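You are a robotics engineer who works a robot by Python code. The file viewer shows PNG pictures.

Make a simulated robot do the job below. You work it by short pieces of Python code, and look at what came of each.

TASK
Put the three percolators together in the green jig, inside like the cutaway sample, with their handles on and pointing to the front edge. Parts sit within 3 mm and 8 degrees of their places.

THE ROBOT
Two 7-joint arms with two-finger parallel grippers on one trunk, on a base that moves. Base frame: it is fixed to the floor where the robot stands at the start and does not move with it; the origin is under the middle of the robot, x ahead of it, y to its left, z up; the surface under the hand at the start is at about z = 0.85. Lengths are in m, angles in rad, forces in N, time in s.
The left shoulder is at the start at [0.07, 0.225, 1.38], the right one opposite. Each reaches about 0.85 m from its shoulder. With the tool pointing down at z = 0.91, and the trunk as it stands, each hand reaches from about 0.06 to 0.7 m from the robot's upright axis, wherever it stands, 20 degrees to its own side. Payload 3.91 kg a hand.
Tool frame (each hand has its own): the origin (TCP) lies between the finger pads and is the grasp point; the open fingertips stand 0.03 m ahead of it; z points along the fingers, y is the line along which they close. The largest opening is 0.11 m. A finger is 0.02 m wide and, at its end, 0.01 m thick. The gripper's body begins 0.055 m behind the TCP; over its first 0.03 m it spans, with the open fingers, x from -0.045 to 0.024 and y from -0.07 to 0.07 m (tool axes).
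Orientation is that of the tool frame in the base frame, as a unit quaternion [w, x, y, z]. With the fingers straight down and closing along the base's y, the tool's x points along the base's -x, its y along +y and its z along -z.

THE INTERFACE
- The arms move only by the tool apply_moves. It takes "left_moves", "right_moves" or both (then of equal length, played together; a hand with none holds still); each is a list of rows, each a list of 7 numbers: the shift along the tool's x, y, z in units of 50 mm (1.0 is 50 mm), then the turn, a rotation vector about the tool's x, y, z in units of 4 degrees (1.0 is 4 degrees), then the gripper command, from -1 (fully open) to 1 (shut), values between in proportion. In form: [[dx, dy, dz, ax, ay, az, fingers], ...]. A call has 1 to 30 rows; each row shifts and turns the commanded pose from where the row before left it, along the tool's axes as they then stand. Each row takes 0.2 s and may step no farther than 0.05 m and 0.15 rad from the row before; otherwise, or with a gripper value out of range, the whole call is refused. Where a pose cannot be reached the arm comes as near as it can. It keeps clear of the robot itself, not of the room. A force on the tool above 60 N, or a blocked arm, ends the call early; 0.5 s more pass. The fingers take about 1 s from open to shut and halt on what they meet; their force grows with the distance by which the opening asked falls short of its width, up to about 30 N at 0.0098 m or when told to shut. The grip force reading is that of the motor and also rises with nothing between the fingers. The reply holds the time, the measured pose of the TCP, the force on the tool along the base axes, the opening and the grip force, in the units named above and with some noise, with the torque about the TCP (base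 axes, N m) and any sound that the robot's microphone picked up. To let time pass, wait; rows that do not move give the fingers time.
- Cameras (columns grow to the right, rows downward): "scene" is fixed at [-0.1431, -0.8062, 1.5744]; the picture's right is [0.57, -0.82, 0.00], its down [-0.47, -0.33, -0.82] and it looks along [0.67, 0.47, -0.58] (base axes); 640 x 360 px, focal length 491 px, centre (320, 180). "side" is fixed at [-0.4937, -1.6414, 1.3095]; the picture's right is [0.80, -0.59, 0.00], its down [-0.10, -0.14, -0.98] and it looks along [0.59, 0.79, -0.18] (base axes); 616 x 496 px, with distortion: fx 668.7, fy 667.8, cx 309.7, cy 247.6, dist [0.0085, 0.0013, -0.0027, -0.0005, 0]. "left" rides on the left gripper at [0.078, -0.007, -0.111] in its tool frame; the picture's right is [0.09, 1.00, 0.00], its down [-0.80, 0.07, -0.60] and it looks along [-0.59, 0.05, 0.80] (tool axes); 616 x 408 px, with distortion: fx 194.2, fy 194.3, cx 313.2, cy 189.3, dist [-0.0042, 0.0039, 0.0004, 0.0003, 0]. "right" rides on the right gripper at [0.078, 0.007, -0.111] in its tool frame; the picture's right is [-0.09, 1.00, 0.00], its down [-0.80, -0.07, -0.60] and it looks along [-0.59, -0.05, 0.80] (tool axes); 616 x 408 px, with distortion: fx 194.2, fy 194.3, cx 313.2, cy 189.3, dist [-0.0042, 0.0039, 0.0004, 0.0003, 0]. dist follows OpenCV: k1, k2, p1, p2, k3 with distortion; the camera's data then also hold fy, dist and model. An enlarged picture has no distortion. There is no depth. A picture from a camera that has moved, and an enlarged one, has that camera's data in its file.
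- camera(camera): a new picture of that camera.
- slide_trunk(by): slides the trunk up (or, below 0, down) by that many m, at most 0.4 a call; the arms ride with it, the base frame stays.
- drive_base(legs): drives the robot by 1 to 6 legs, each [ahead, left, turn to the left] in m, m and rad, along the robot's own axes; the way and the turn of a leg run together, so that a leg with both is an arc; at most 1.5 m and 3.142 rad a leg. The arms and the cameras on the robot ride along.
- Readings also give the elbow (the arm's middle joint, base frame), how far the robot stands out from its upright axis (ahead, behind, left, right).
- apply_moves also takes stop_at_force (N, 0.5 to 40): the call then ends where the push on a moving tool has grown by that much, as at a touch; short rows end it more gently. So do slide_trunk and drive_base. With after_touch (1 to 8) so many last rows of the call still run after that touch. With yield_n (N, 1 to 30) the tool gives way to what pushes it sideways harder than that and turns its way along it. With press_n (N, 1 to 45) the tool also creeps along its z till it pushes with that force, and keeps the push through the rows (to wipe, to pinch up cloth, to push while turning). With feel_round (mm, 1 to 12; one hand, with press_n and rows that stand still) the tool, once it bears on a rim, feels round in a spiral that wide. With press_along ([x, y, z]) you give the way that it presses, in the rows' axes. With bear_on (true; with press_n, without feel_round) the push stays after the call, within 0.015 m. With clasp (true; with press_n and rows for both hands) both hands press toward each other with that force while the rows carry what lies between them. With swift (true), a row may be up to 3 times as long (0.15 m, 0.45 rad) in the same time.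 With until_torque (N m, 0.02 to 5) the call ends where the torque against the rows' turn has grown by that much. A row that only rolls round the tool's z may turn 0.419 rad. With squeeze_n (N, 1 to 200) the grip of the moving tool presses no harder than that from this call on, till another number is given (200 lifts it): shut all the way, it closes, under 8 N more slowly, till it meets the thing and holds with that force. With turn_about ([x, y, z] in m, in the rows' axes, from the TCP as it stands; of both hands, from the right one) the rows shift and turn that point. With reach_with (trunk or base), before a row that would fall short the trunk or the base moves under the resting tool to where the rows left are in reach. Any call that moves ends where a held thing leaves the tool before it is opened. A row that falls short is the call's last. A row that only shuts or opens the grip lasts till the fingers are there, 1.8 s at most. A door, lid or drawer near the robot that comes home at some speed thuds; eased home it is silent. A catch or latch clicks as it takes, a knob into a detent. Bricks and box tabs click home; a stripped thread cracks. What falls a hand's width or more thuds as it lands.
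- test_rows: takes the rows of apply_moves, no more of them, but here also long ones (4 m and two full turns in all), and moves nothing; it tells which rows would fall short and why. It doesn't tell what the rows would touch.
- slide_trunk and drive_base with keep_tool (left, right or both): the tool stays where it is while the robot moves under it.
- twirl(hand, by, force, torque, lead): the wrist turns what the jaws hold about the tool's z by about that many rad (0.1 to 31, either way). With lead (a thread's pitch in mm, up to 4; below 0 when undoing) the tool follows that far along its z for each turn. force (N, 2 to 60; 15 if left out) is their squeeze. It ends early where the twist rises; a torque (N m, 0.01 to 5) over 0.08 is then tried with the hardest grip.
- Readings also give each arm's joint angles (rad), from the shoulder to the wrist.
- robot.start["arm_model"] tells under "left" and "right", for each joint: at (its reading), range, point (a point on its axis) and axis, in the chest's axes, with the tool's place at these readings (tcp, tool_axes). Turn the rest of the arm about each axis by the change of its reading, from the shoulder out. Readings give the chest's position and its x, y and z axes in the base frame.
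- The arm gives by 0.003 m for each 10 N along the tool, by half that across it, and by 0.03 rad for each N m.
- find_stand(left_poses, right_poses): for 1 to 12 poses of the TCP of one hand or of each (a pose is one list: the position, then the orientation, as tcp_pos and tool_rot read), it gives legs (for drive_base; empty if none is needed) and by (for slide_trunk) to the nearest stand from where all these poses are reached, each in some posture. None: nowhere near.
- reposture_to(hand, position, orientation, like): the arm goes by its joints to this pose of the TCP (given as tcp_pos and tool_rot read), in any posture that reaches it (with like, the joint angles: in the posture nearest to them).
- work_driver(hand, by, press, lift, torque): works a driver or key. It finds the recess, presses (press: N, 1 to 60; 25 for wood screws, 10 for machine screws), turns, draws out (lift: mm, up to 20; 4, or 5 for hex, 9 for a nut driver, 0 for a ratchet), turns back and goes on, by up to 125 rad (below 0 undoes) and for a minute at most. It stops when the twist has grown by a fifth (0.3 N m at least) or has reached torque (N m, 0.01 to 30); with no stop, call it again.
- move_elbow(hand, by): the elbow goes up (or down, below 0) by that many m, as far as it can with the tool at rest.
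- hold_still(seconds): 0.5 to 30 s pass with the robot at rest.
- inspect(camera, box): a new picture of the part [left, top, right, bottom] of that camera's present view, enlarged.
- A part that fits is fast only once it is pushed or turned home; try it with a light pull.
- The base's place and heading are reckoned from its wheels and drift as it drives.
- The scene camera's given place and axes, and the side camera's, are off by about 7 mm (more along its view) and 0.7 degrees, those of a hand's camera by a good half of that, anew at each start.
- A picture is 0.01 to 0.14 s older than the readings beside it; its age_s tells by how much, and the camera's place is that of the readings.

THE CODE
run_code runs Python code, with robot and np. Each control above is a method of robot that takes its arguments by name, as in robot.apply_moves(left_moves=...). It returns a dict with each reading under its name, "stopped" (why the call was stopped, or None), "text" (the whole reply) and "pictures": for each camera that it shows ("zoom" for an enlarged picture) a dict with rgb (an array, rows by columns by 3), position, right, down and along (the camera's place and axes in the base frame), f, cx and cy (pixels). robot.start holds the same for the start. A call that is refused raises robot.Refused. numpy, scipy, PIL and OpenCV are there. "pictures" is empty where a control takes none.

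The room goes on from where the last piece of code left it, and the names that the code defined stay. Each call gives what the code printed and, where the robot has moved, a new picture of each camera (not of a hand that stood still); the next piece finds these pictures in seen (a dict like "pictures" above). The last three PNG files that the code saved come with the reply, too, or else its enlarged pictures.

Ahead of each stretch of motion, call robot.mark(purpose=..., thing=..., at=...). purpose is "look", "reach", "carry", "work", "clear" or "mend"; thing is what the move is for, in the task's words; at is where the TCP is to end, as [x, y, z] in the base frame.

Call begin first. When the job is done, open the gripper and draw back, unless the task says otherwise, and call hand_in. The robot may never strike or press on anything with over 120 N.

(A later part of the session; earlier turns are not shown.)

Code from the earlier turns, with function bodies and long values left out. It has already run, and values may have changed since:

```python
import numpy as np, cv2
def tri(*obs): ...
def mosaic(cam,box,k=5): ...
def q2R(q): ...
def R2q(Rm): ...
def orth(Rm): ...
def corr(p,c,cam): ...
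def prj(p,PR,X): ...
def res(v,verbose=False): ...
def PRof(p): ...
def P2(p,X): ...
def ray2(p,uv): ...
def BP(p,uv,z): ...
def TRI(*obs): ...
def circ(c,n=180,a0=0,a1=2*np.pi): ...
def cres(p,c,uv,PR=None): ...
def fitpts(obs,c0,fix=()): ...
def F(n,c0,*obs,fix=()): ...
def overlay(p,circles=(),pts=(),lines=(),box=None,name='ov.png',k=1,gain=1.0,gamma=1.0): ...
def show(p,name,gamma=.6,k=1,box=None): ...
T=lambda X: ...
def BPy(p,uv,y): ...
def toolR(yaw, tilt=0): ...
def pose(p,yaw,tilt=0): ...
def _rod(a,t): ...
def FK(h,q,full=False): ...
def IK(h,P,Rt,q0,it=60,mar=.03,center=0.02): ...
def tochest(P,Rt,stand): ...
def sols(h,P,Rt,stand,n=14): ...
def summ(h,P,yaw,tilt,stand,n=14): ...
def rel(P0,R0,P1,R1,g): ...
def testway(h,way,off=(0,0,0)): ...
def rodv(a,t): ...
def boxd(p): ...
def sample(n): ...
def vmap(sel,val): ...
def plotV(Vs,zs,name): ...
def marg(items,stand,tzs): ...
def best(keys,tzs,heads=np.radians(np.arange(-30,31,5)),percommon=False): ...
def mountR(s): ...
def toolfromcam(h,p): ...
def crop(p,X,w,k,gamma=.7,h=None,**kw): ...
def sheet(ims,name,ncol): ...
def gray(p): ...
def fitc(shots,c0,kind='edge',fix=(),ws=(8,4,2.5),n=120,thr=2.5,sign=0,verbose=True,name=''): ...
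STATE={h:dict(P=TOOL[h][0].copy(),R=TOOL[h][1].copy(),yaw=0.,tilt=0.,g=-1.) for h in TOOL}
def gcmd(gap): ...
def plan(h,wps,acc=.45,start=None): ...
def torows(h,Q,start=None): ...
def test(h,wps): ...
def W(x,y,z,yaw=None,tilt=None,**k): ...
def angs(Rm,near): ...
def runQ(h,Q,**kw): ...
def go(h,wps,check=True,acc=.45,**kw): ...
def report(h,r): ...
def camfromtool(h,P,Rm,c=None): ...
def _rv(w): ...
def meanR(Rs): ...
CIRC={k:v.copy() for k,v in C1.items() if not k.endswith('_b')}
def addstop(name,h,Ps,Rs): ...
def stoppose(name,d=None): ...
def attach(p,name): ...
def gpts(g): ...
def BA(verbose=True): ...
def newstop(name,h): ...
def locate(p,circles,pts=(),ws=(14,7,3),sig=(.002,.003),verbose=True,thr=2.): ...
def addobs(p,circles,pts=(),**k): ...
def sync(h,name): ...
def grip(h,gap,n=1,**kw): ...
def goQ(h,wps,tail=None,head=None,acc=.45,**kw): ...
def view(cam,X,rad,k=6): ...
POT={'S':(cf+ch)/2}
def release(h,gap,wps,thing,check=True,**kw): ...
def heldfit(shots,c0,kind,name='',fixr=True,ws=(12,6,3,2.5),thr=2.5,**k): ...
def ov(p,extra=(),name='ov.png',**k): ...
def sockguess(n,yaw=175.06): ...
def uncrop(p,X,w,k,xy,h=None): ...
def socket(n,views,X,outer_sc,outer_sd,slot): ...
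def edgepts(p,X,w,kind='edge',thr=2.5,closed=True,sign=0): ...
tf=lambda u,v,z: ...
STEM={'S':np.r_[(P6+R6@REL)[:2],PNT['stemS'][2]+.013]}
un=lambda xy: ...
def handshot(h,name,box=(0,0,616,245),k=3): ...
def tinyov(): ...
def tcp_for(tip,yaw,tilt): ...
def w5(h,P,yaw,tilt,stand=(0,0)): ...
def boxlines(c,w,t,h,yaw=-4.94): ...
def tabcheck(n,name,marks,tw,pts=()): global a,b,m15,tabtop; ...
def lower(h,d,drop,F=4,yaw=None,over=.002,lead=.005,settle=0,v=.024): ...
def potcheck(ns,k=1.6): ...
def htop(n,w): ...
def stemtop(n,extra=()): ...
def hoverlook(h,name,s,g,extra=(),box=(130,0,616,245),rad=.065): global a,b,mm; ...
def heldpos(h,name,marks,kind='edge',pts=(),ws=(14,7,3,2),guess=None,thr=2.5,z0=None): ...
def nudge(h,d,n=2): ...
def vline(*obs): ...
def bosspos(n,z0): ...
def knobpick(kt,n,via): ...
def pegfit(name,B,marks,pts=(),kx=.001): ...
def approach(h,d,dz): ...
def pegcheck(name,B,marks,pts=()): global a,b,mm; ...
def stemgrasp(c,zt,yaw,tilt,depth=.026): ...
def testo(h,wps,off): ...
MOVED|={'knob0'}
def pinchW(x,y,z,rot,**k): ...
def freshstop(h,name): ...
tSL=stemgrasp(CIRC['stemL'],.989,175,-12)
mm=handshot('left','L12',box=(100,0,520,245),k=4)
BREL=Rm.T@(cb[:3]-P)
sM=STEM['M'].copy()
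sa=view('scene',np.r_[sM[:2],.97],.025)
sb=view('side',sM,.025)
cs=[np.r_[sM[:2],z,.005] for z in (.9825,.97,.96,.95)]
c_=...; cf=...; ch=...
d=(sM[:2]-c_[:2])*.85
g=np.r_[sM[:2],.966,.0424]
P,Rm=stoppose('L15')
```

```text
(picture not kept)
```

```python
pm,_=fitc([(mm,(-20,215))],CIRC['potM_j'],'ridge',fix=(3,),ws=(6,3,2),name='pot',thr=1.5)
cb,_=fitc([(mm,(-20,215))],np.r_[P+Rm@BREL,.0424],'ridge',fix=(3,),ws=(6,3,2),name='bask',thr=1.5)
print('bask-pot',(cb-pm)*1e3, 'pot moved',(pm-CIRC['potM_j'])*1e3)
st,_=fitc([mm],np.r_[sM[:2],.9825,.0033],'edge',fix=(2,),ws=(8,4,2.5),n=48,name='stemtop',thr=3)
print('stem-pot',(st-pm)*1e3)
cs,a,b=potcheck('M')
sheet([crop(mm,st[:3],70,5,circles=[st,np.r_[cb[:2],cb[2]-.0023,.00765]],gamma=1.2),crop(mm,cb[:3],350,1,circles=[pm,cb])],'z1.png',2)
```

```text
pot [ 0.3389 -0.0452  0.9888  0.0475] D=95.1 left 70/71 0.22
bask [ 0.3374 -0.0441  0.966   0.0424] D=84.8 left 78/78 0.19
bask-pot [ -1.4904   1.0638 -22.7901  -5.1315] pot moved [-0.0119  0.0701  0.0558  0.    ]
stemtop [ 0.3377 -0.0444  0.9825  0.0031] D=6.1 left 43/47 0.28
stem-pot [ -1.2664   0.7564  -6.2556 -44.4584]
potM [ 0.3389 -0.0451  0.9886  0.0475] D=95.1 scene 45/48 0.18|side 48/55 0.59
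   moved mm [-0.1  0.2 -0.1] off ring [-0.2  0.8]
at 187 s; pictures: z2.png, z1.png
```

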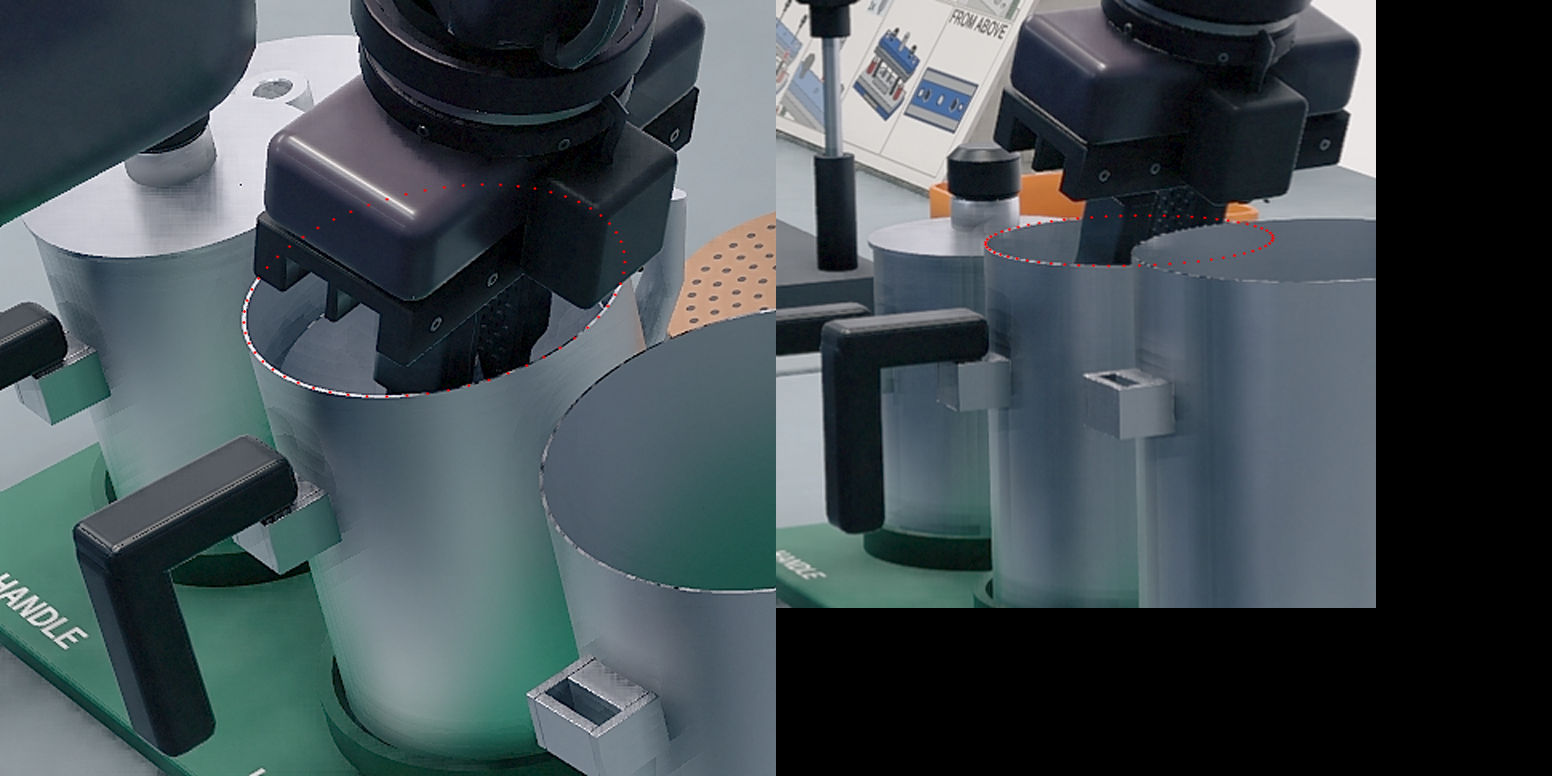

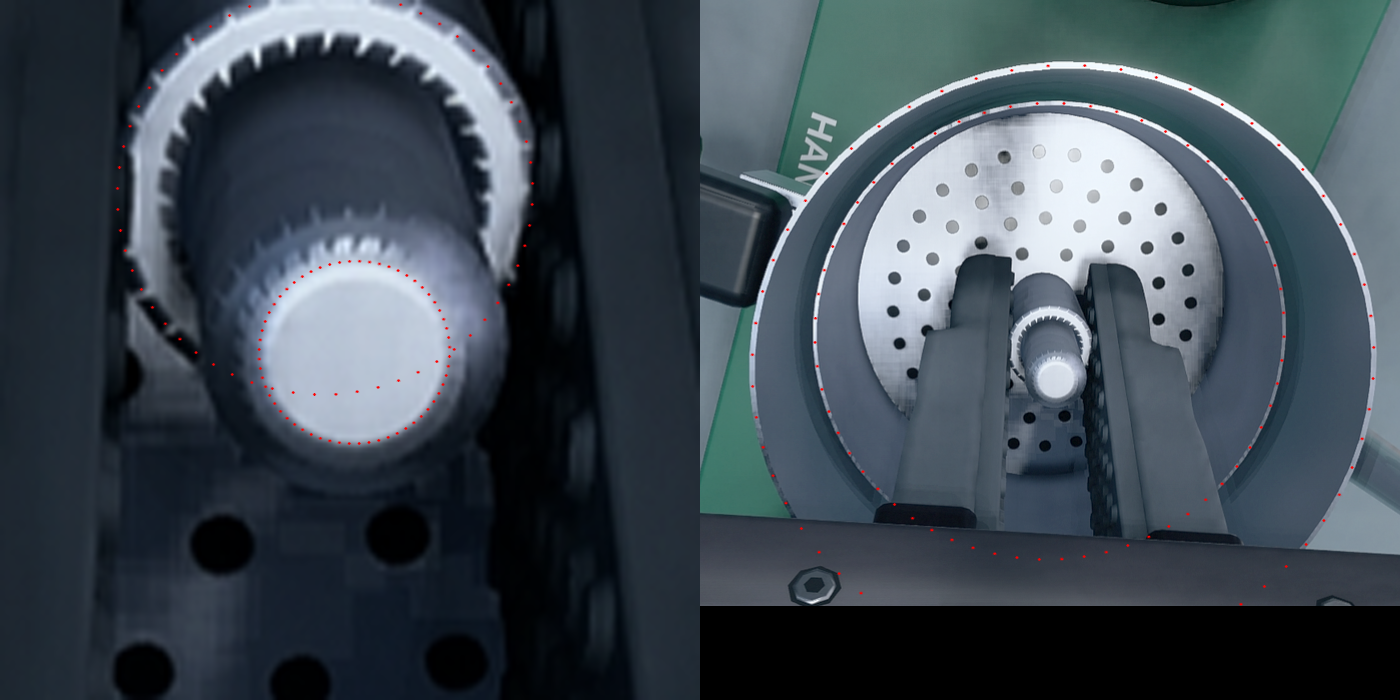

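```python
STEM['M']=np.r_[st[:2],.9825]; CIRC['baskM_j']=cb.copy()
P=STATE['left']['P'].copy(); cS=CIRC['spreadL']; print(cS)
wps=[W(P[0],P[1],1.045,r=.02,v=.15),W(.47,.005,1.045,260,-7,r=.04),W(cS[0],cS[1],.8828+.035,250,0,gap=.032)]
r=release('left',.028,wps,'medium basket')
mm=handshot('left','L16',box=(60,0,560,245),k=4); mL16=mm
locate(mm,['spreadL'],ws=(10,5,3,2),thr=1.5)
c,a2=stemtop('M')
sheet([overlay(mm,[CIRC['spreadL']],name=None,gamma=.8,k=.8)],'z1.png',1)
```

```text
[0.5221 0.0307 0.8509 0.0504]
rows 11
t=190.8 left stop: None | at [0.5225 0.0288 0.9156] err mm [ 0.4 -1.9 -2.2] read-err [ 0.2 -0.8 -2.5] ang [250.3    0.05  -0.39] F [-0.4, -0.2, -0.3] gap 0.0321 grip 0.0
   q [1.492, 0.543, -2.166, 1.557, -0.939, -0.059, 0.67] elbow [0.3903, 0.219, 1.3541] chest z 1.3846
L16 d [-0.5  1.5  0.2  0.2  0.3 -0. ] [('spreadL', 104, 0.06)]
stem M [ 0.3384 -0.0431  0.9813  0.0048] D=9.6 scene 43/43 0.59
   off pot [-0.5  2.2]
at 191 s; pictures: scene, left, side, z1.png
```

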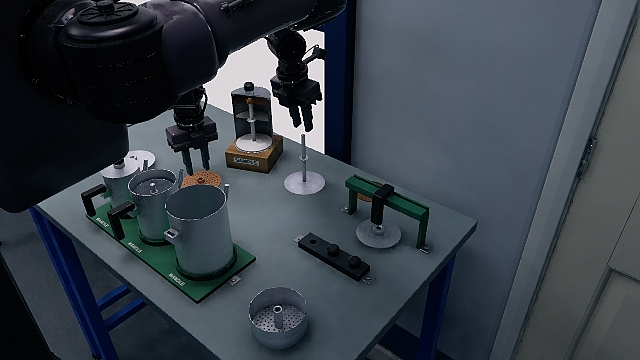

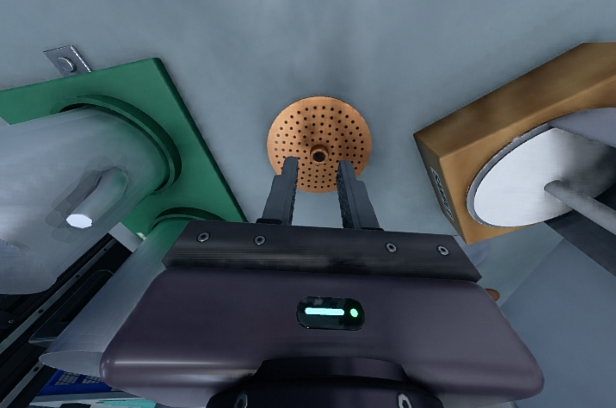

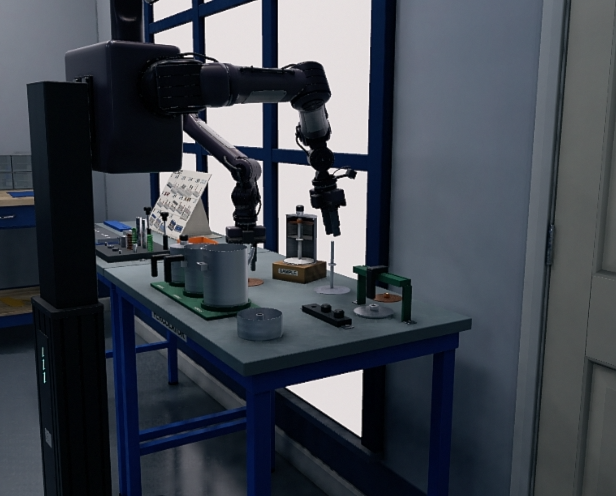

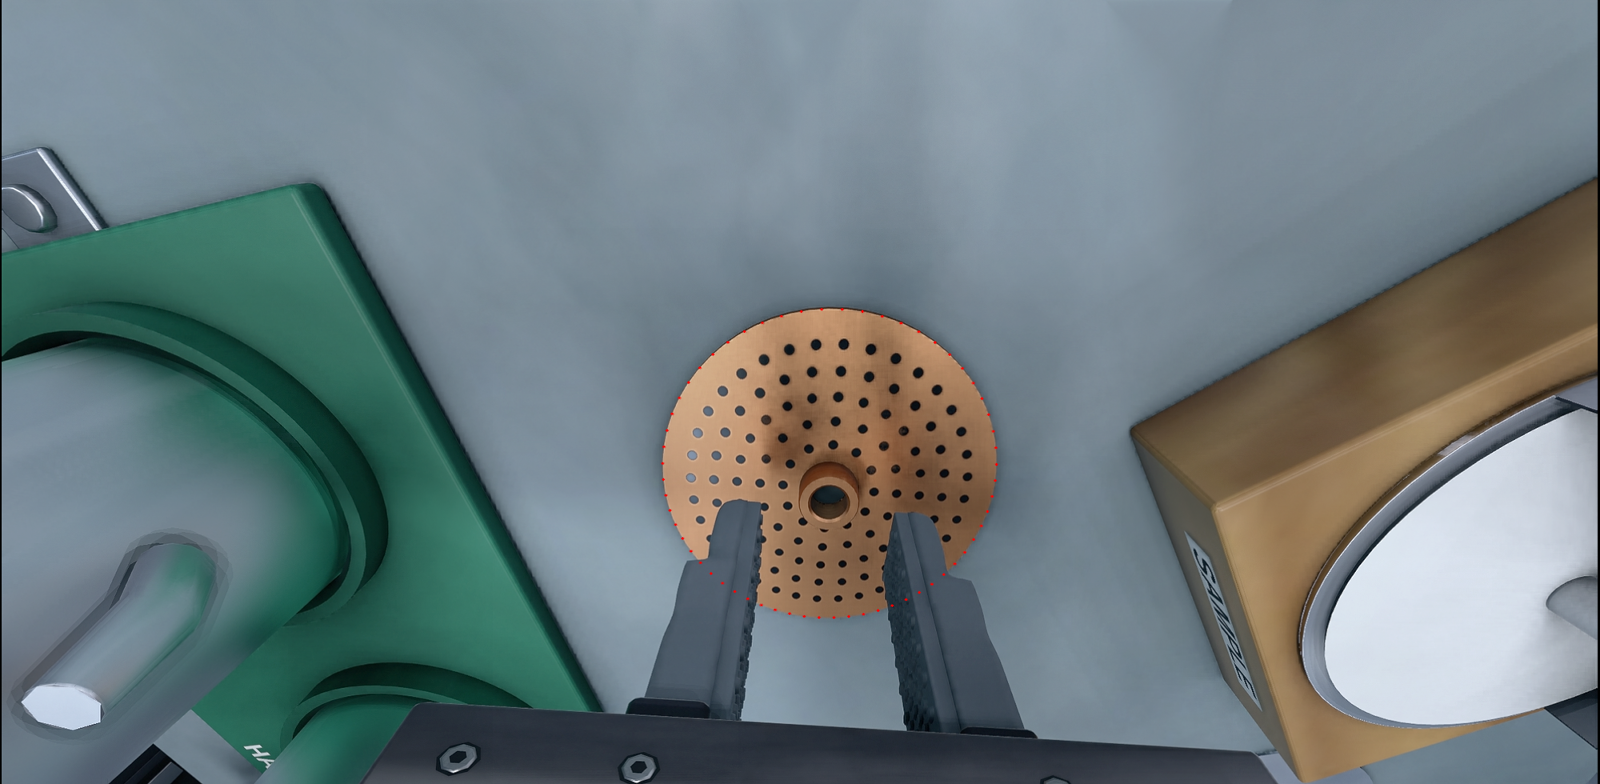

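```python
mm=handshot('right','R33',box=(130,0,616,245),k=4)
locate(mm,['stemL','spreadM','lidM'],ws=(8,4,2.5,2),thr=2); sync('right','R33')
st,_=fitc([mm],np.r_[CIRC['stemL'][:2],.9895,.0031],'edge',fix=(2,),ws=(5,3,2),n=48,name='stemtop',thr=3)
print(CIRC['stemL'],tSL)
robot.mark(purpose='reach',thing='large stem',at=[float(x) for x in tSL])
r=goQ('right',[W(*tSL,v=.1)],tail='shut')
mm=handshot('right','R34',box=(130,0,616,245),k=4)
locate(mm,['spreadM','lidM'],ws=(8,4,2.5,2),thr=2)
P,Rm=stoppose('R34'); print(P)
cb,_=fitc([mm],CIRC['stemL'],'edge',fix=(3,),ws=(10,5,3,2),name='disc',thr=2)
SREL=Rm.T@(cb[:3]-P); print(SREL)
sheet([overlay(mm,[cb],name=None,gamma=.8,k=.8)],'z1.png',1)
```

```text
R33 d [ 0.2  0.8  0.4 -1.1 -0.4  2.2] [('stemL', 105, 0.17), ('spreadM', 120, 0.17), ('lidM', 82, 0.3)]
sync [1.  1.4 2.7] ang [175.21 -11.96   0.09]
stemtop [ 0.6702 -0.1876  0.9895  0.0029] D=5.8 right 48/48 0.12
[ 0.6707 -0.188   0.8505  0.0519] [ 0.6672 -0.1877  0.9923]
rows 4
t=192.5 right stop: None | at [ 0.6678 -0.1899  0.9922] err mm [ 0.6 -2.2 -0.1] read-err [ 0.3 -3.1 -0.7] ang [175.38 -11.86   0.12] F [0.4, -1.1, -0.4] gap 0.009 grip 29.6
   q [1.555, 0.084, -2.072, 1.044, -1.025, 0.042, -0.454] elbow [0.4285, -0.3779, 1.3722] chest z 1.3846
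R34 d [-0.1  1.6  1.1 -0.4  0.3  1.2] [('spreadM', 120, 0.07), ('lidM', 62, 0.26)]
[ 0.6668 -0.187   0.9927]
disc [ 0.671  -0.1876  0.8509  0.0519] D=103.8 right 97/97 0.18
[-0.0251  0.0001  0.1396]
at 193 s; pictures: scene, right, side, z1.png
```

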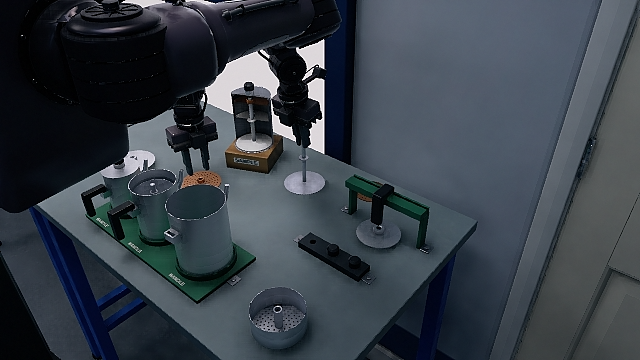

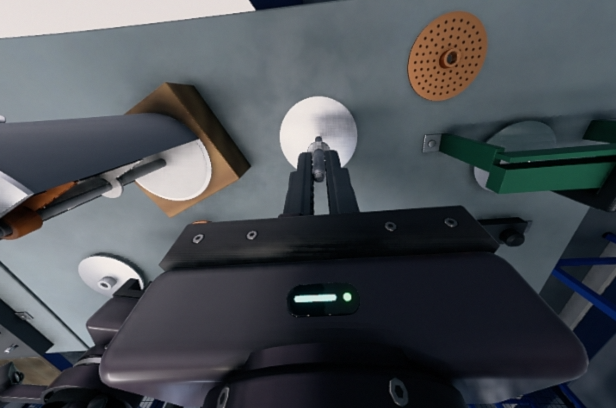

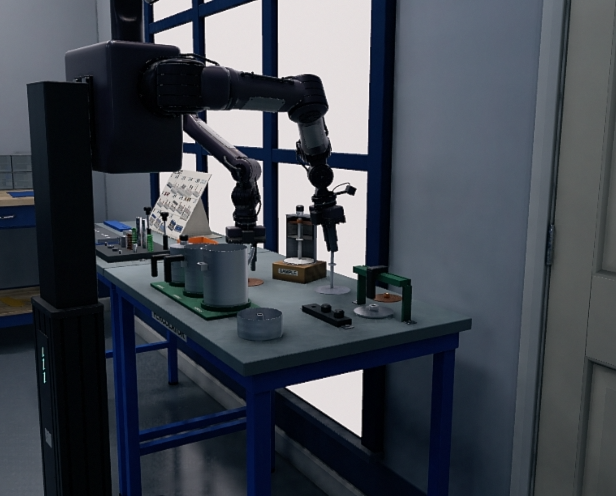

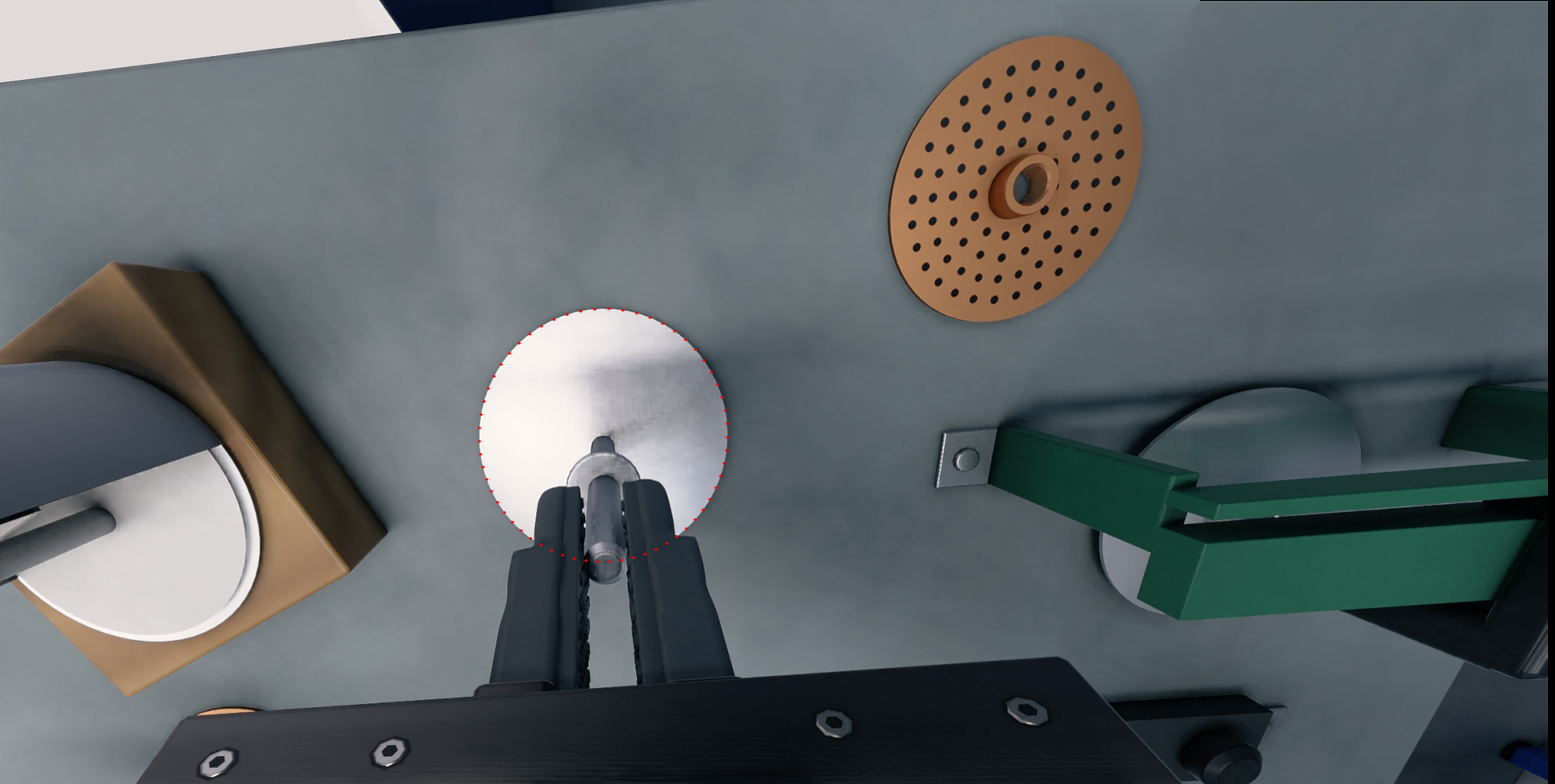

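```python
MOVED.add('stemL')
sL=np.array(POT['L'][:3])
off=toolR(100,-12)@SREL; print(off)
tH=np.r_[sL[:2]-off[:2],1.020-off[2]]; print(tH)
P=STATE['right']['P']
wps=[W(P[0]-.005,P[1],1.04,r=.03,v=.15),W(.52,-.19,1.18,140,-12,r=.05),W(tH[0]+.02,tH[1],1.18,102,-12,r=.015),W(*tH,100,-12,v=.1)]
print(test('right',wps))
robot.mark(purpose='carry',thing='large stem',at=[float(tH[0]),float(tH[1]),1.005])
r=go('right',wps)
g=np.r_[sL[:2],1.020,.0519]
hoverlook('right','R35',sL,g,box=(60,0,616,245),rad=.07)
```

```text
[ 0.0007 -0.0045 -0.1418]
[ 0.3263 -0.1857  1.1618]
Traceback (most recent call last):
  File "code101", line 7, in <module>
    print(test('right',wps))
          ~~~~^^^^^^^^^^^^^
  File "code24", line 41, in test
    Q=np.array([np.r_[w['p'],w['yaw'],w.get('tilt',0),-1] for w in wps])
                             ~^^^^^^^
KeyError: 'yaw'
at 193 s; pictures: none, as the robot has not moved
```

```python
wps[0]['yaw']=175; wps[0]['tilt']=-12
Q=plan('right',wps,.45); print(robot.test_rows(right_moves=torows('right',Q))['text'])
t_=robot.test_rows(right_moves=torows('right',Q))['text']
if 'every row is in reach' in t_:
    robot.mark(purpose='carry',thing='large stem',at=[float(tH[0]),float(tH[1]),1.005])
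    r=go('right',wps)
    g=np.r_[sL[:2],1.020,.0519]
    hoverlook('right','R35',sL,g,box=(60,0,616,245),rad=.07)
```

```text
every row is in reach
rows 14
t=195.7 right stop: None | at [ 0.3253 -0.1914  1.1625] err mm [-1.  -5.7  0.7] read-err [-0.2 -4.5 -2. ] ang [100.4  -12.2    0.09] F [-0.1, 0.0, -1.2] gap 0.009 grip 29.9
   q [2.217, 0.119, -1.847, 2.328, -1.197, 0.422, 1.967] elbow [0.3703, -0.3892, 1.5584] chest z 1.3828
at 196 s; pictures: scene, right, side, z1.png
```

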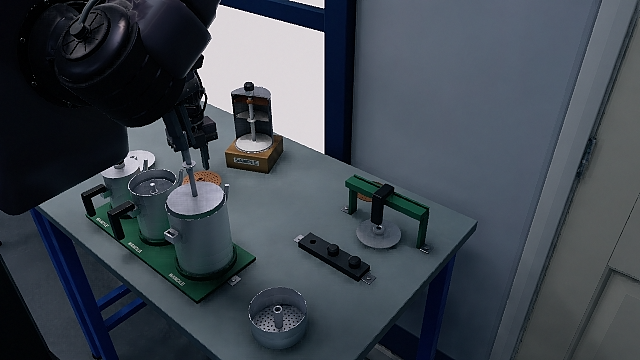

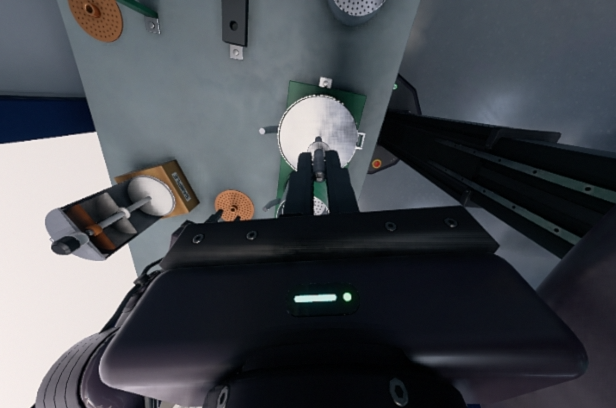

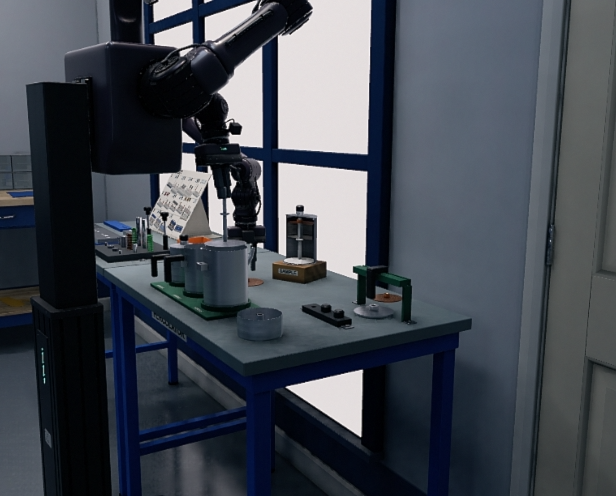

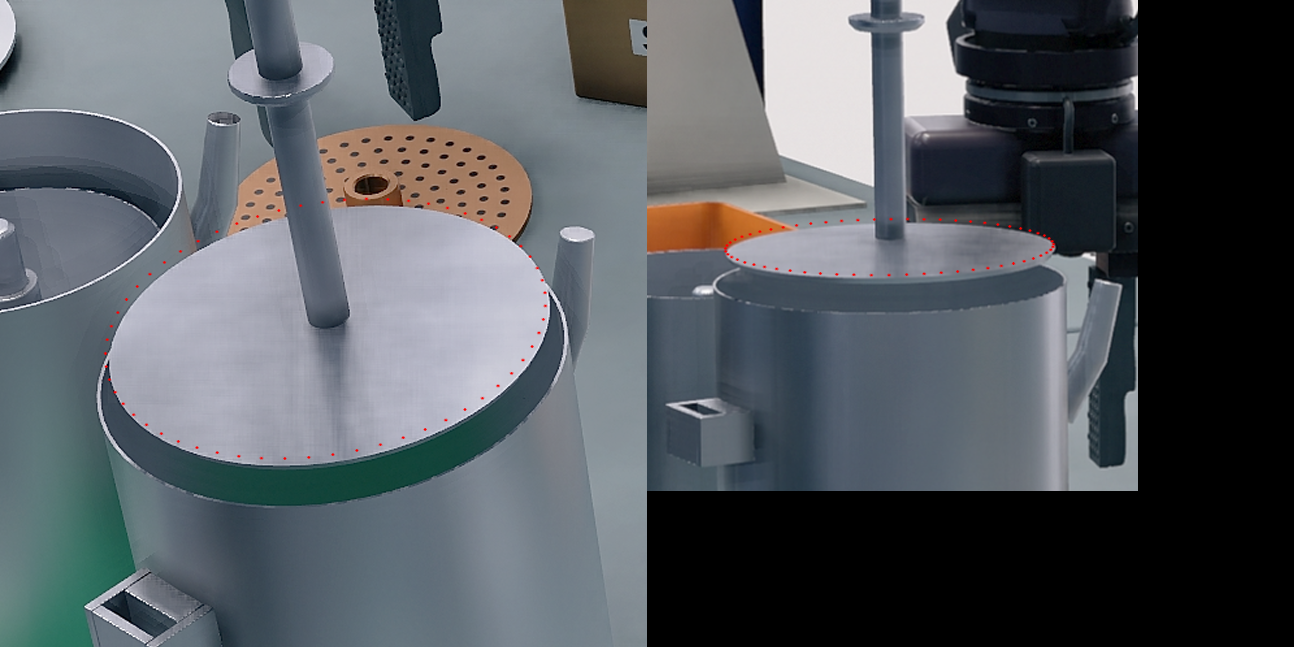

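```python
c_,ch,cf=heldpos('right','R35',['spreadM',('baskL',(20,160)),('potL_j',(200,380)),('spreadL',(180,360))],guess=SREL,ws=(6,4,2.5,2))
print('d mm',(sL[:2]-c_[:2])*1e3,(sL[:2]-ch[:2])*1e3,(sL[:2]-cf[:2])*1e3)
sheet([crop(mm,c_[:3],200,2.5,circles=[c_,CIRC['potL_j']],gamma=1.3)],'z2.png',1)
```

```text
R35 d [ 0.3  1.7 -0.  -1.4 -1.3  1.9] [('spreadM', 74, 0.14), ('baskL', 30, 0.21), ('potL_j', 50, 0.15), ('spreadL', 61, 0.18)]
sync [-1.  -1.6 -1. ] ang [100.31 -12.21  -0.02]
hand [ 0.3263 -0.1921  1.0194  0.0519] D=103.8 right 97/97 0.31
fixed [ 0.3263 -0.1921  1.0192  0.0519] D=103.8 scene 115/116 0.43|side 114/115 0.52
all [ 0.3263 -0.1921  1.0191  0.0519] D=103.8 right 97/97 0.34|scene 115/116 0.44|side 114/115 0.52
in tool [-0.0252 -0.0001  0.1395]
d mm [0.6513 1.9129] [0.6514 1.909 ] [0.6934 1.9605]
at 196 s; pictures: z1.png, z2.png
```

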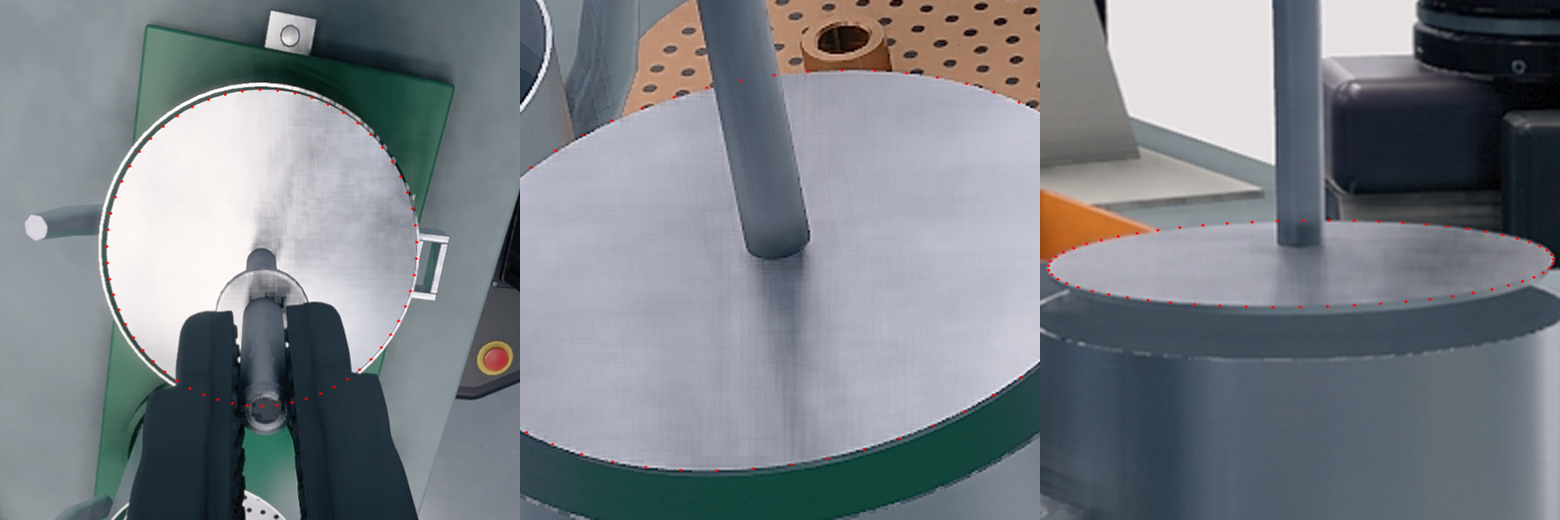

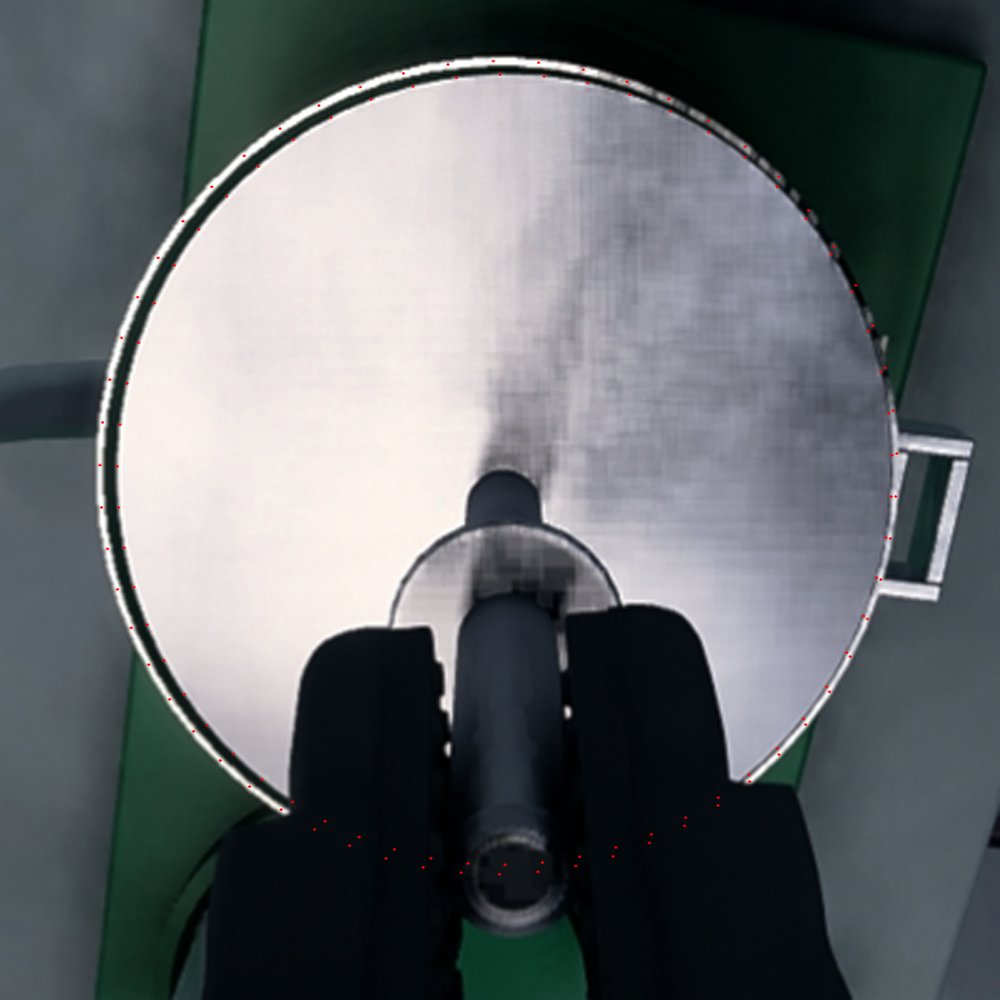

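```python
d=(sL[:2]-c_[:2])*.85
P0=STATE['right']['P'].copy(); zfin=P0[2]-(c_[2]-.8638)
r=lower('right',d,.018,F=3,over=0,lead=.004)
if not r['stopped']:
    P=STATE['right']['P']
    r=goQ('right',[W(P[0],P[1],zfin+.010,v=.09)])
    mm=handshot('right','R36',box=(60,0,616,245),k=4)
    locate(mm,['spreadM',('potL_j',(160,400))],ws=(8,4,2.5,2),thr=1.5); sync('right','R36')
    P,Rm=stoppose('R36'); SREL=np.array([-0.0252,-0.0001,0.1395]); gg=np.r_[P+Rm@SREL,.0519]; print(gg,(gg[:2]-sL[:2])*1e3, zfin)
    fl,_=fitc([(mm,(170,390))],np.r_[sL[:2],.8607,.0554],'edge',fix=(2,),ws=(6,4,2.5),name='floor',thr=3)
    dc,_=fitc([(mm,(170,390))],gg,'edge',fix=(2,3),ws=(3,2),name='disc',thr=.6)
    print((dc[:2]-fl[:2])*1e3,(fl[:2]-sL[:2])*1e3)
    sheet([overlay(mm,[gg,CIRC['potL_j'],CIRC['spreadM'],CIRC['baskL']],name=None,gamma=.7,k=.8)],'z1.png',1)
    sheet([crop(mm,gg[:3],190,2,gamma=3,circles=[]),crop(mm,gg[:3],190,2,gamma=1,circles=[dc,fl])],'z2.png',2)
```

```text
shift mm [0.6 1.6 0. ] drop 18.0 rows 4
t=197.0 right stop: None | at [ 0.3252 -0.1857  1.1437] err mm [-0.7 -0.   0.9] read-err [-0.2 -1.   0.6] ang [100.39 -12.07   0.07] F [0.1, 0.9, -0.6] gap 0.0089 grip 30.4
   q [2.176, 0.082, -1.883, 2.309, -1.183, 0.367, 1.972] elbow [0.3789, -0.3761, 1.5471] chest z 1.3828
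rows 8
t=199.0 right stop: None | at [ 0.3279 -0.1896  1.0199] err mm [ 2.1 -3.9  4.5] read-err [ 2.4 -3.3  4.2] ang [100.5  -12.03   0.31] F [-2.4, 0.5, -0.6] gap 0.009 grip 30.4
   q [1.899, -0.091, -2.192, 2.147, -1.047, 0.031, 1.937] elbow [0.4143, -0.3285, 1.4656] chest z 1.3829
R36 d [ 0.9  0.7 -0.4  0.   0.   0. ] [('potL_j', 77, 0.12)]
sync [ 2.4 -1.1  3.7] ang [100.27 -11.99   0.22]
[ 0.3286 -0.1911  0.8775  0.0519] [ 1.6287 -0.959 ] 1.0054916423048201
floor [ 0.3272 -0.1899  0.8607  0.0556] D=111.1 right 62/71 0.41
disc [ 0.3285 -0.1911  0.8775  0.0519] D=103.8 right 66/70 0.44
[ 1.3622 -1.1764] [0.1794 0.2573]
at 199 s; pictures: scene, right, side, z1.png, z2.png
```

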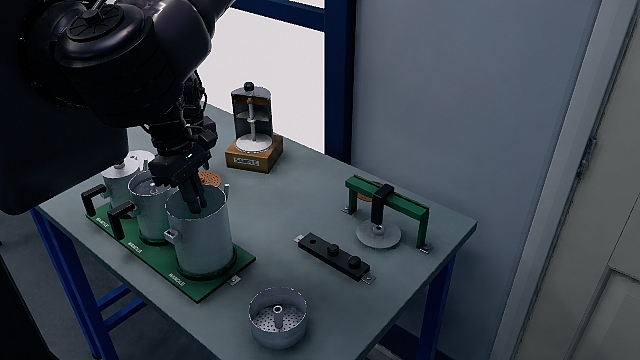

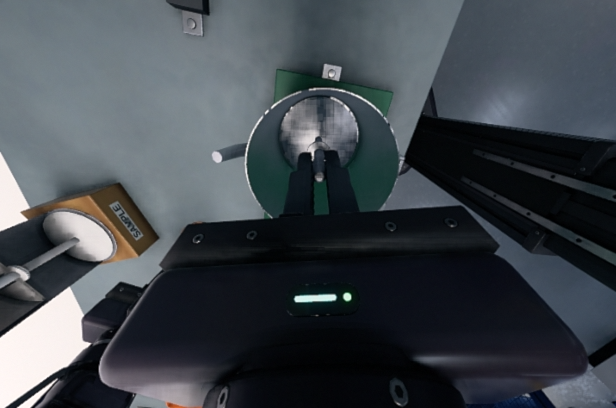

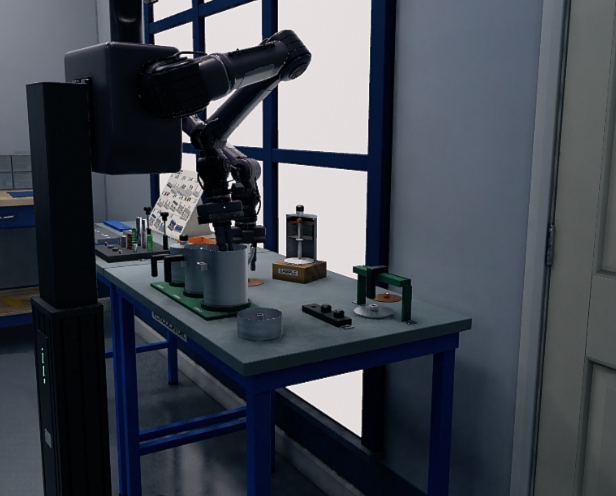

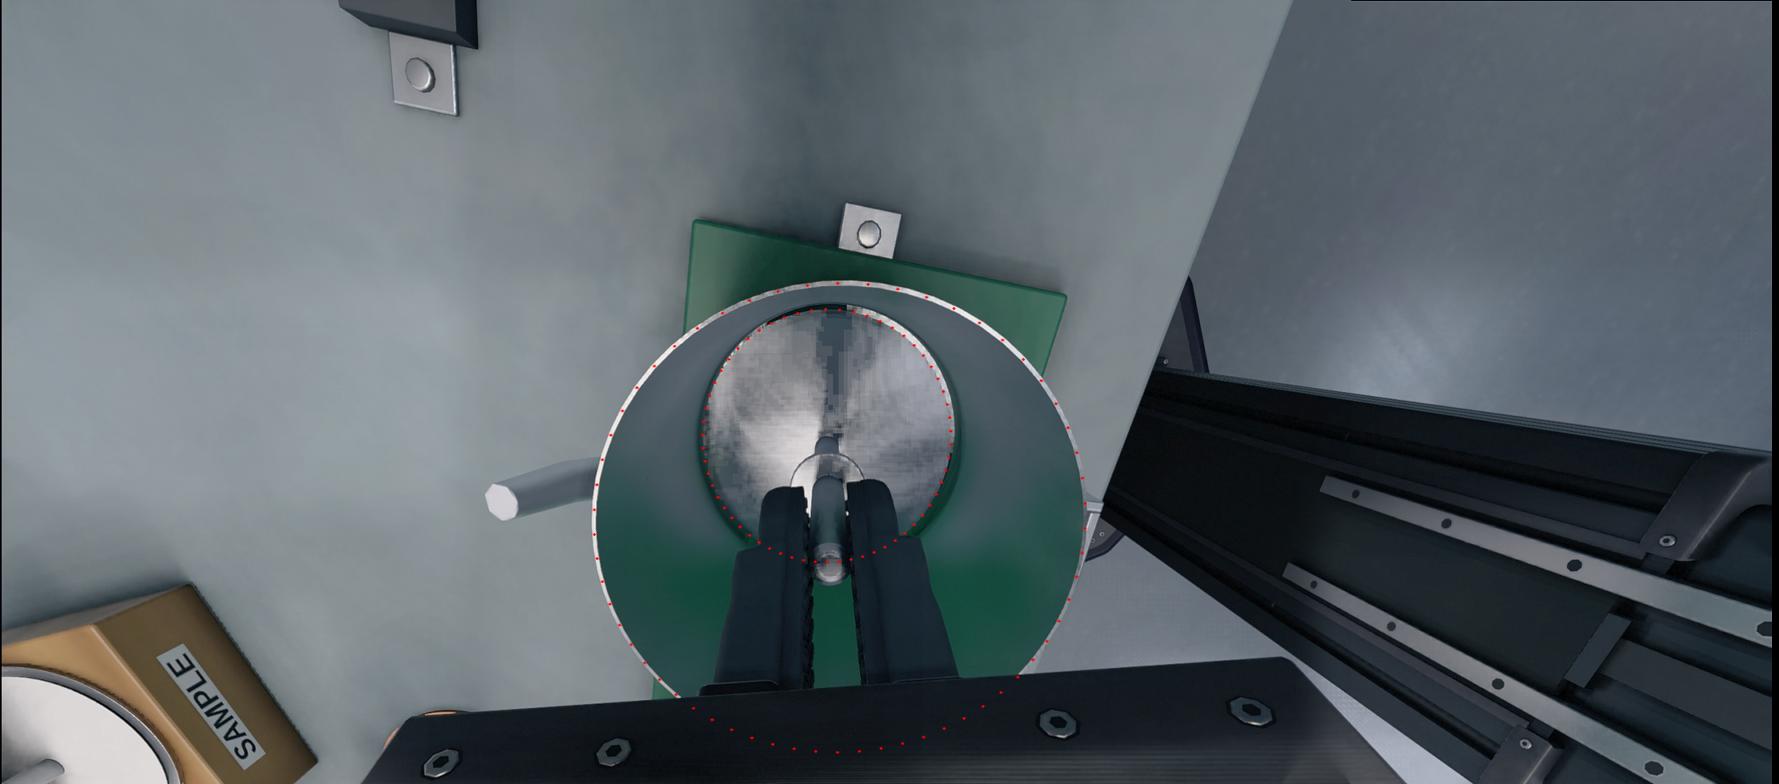

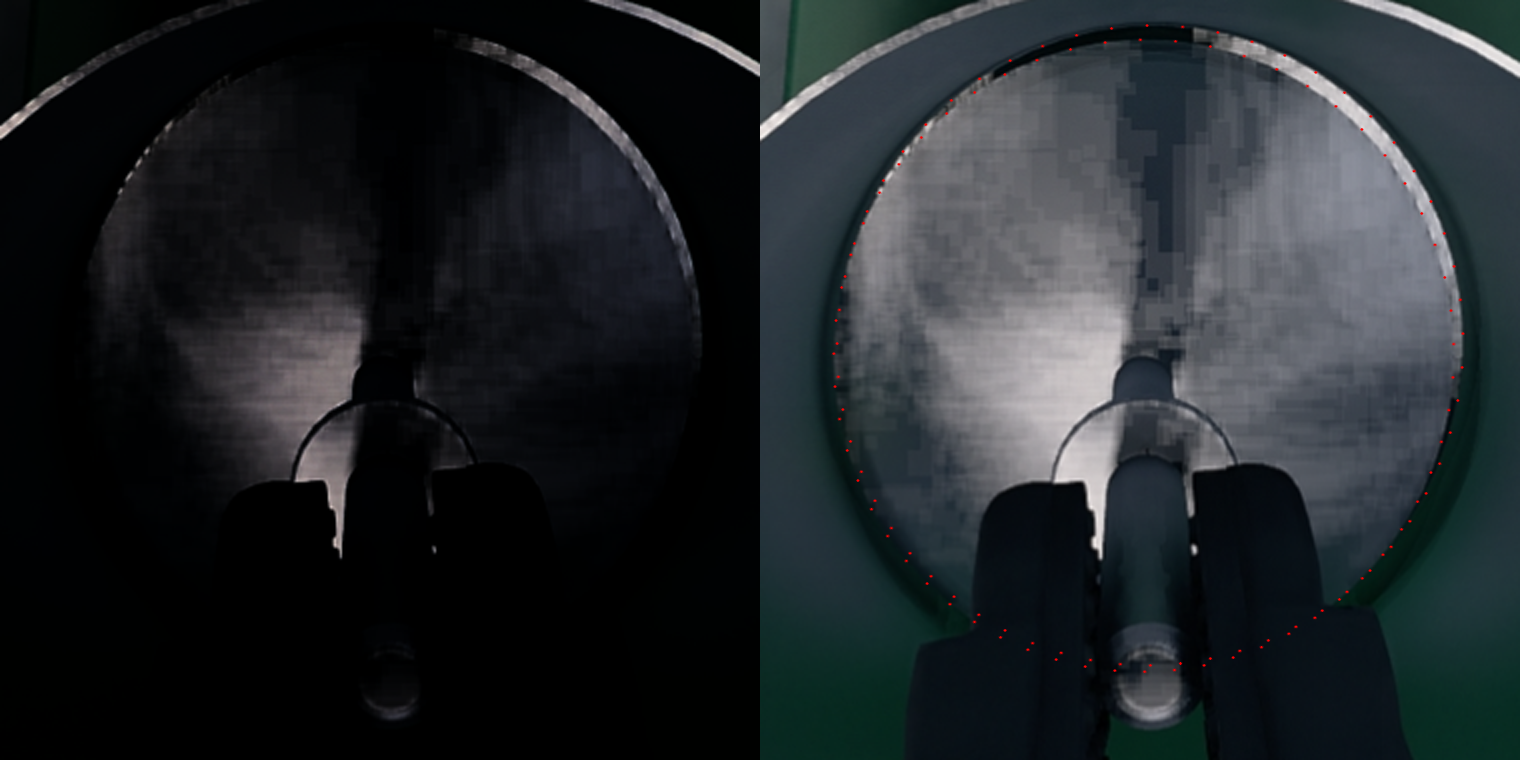

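```python
r=lower('right',np.array([-.0010,.0007]),.0137,F=2.5,lead=.002,over=.003)
mm=handshot('right','R37',box=(60,0,616,245),k=4)
locate(mm,[('potL_j',(160,400))],ws=(8,4,2.5,2),thr=1.5); sync('right','R37')
P,Rm=stoppose('R37'); gg=np.r_[P+Rm@SREL,.0519]; print(gg,(gg[:2]-sL[:2])*1e3)
fl,_=fitc([(mm,(170,390))],np.r_[sL[:2],.8607,.0555],'edge',fix=(2,3),ws=(5,3,2.5),name='floor',thr=3)
dc,_=fitc([(mm,(170,390))],gg,'edge',fix=(2,3),ws=(3,2),name='disc',thr=.6)
print((dc[:2]-fl[:2])*1e3,(fl[:2]-sL[:2])*1e3)
cs,a,b=potcheck('L')
sheet([crop(mm,gg[:3],190,2,gamma=1.5,circles=[]),crop(mm,gg[:3],190,2,gamma=1,circles=[dc,fl])],'z1.png',2)
```

```text
shift mm [-1.   0.7  0. ] drop 13.7 rows 5
t=200.6 right stop: stopped in row 5 (right hand): the force on the tool changed by as much as was asked; the commanded pose now lies on the row's line, as far along as the tool got | at [ 0.3246 -0.1878  1.0052] err mm [-2.7 -1.7  2.7] read-err [-0.5 -0.5  1.8] ang [100.43 -12.13   0.1 ] F [-0.1, -0.4, -1.2] gap 0.009 grip 29.8
   q [1.871, -0.124, -2.218, 2.122, -1.033, 0.005, 1.948] elbow [0.4154, -0.3158, 1.4602] chest z 1.3827
    ["stopped in row 5 (right hand): the force on the tool changed by as much as was asked; the commanded pose now lies on the row's line, as far along as the tool got"]
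R37 d [ 1.4  1.   1.5  0.1 -0.1  0. ] [('potL_j', 73, 0.12)]
sync [1.8 3.4 0.8] ang [100.27 -12.09  -0.02]
[ 0.3274 -0.1889  0.8643  0.0519] [0.3772 1.2496]
floor [ 0.327  -0.1898  0.8607  0.0555] D=111.0 right 68/72 0.37
disc [ 0.3272 -0.1886  0.8643  0.0519] D=103.8 right 72/74 0.43
[0.2229 1.2089] [0.0446 0.3218]
potL [ 0.3271 -0.1902  1.0085  0.0555] D=111.0 scene 92/93 0.39|side 69/75 0.54
   moved mm [ 0.2 -0.1 -0. ] off ring [ 0.8 -0.1]
at 201 s; pictures: scene, right, side, z2.png, z1.png
```

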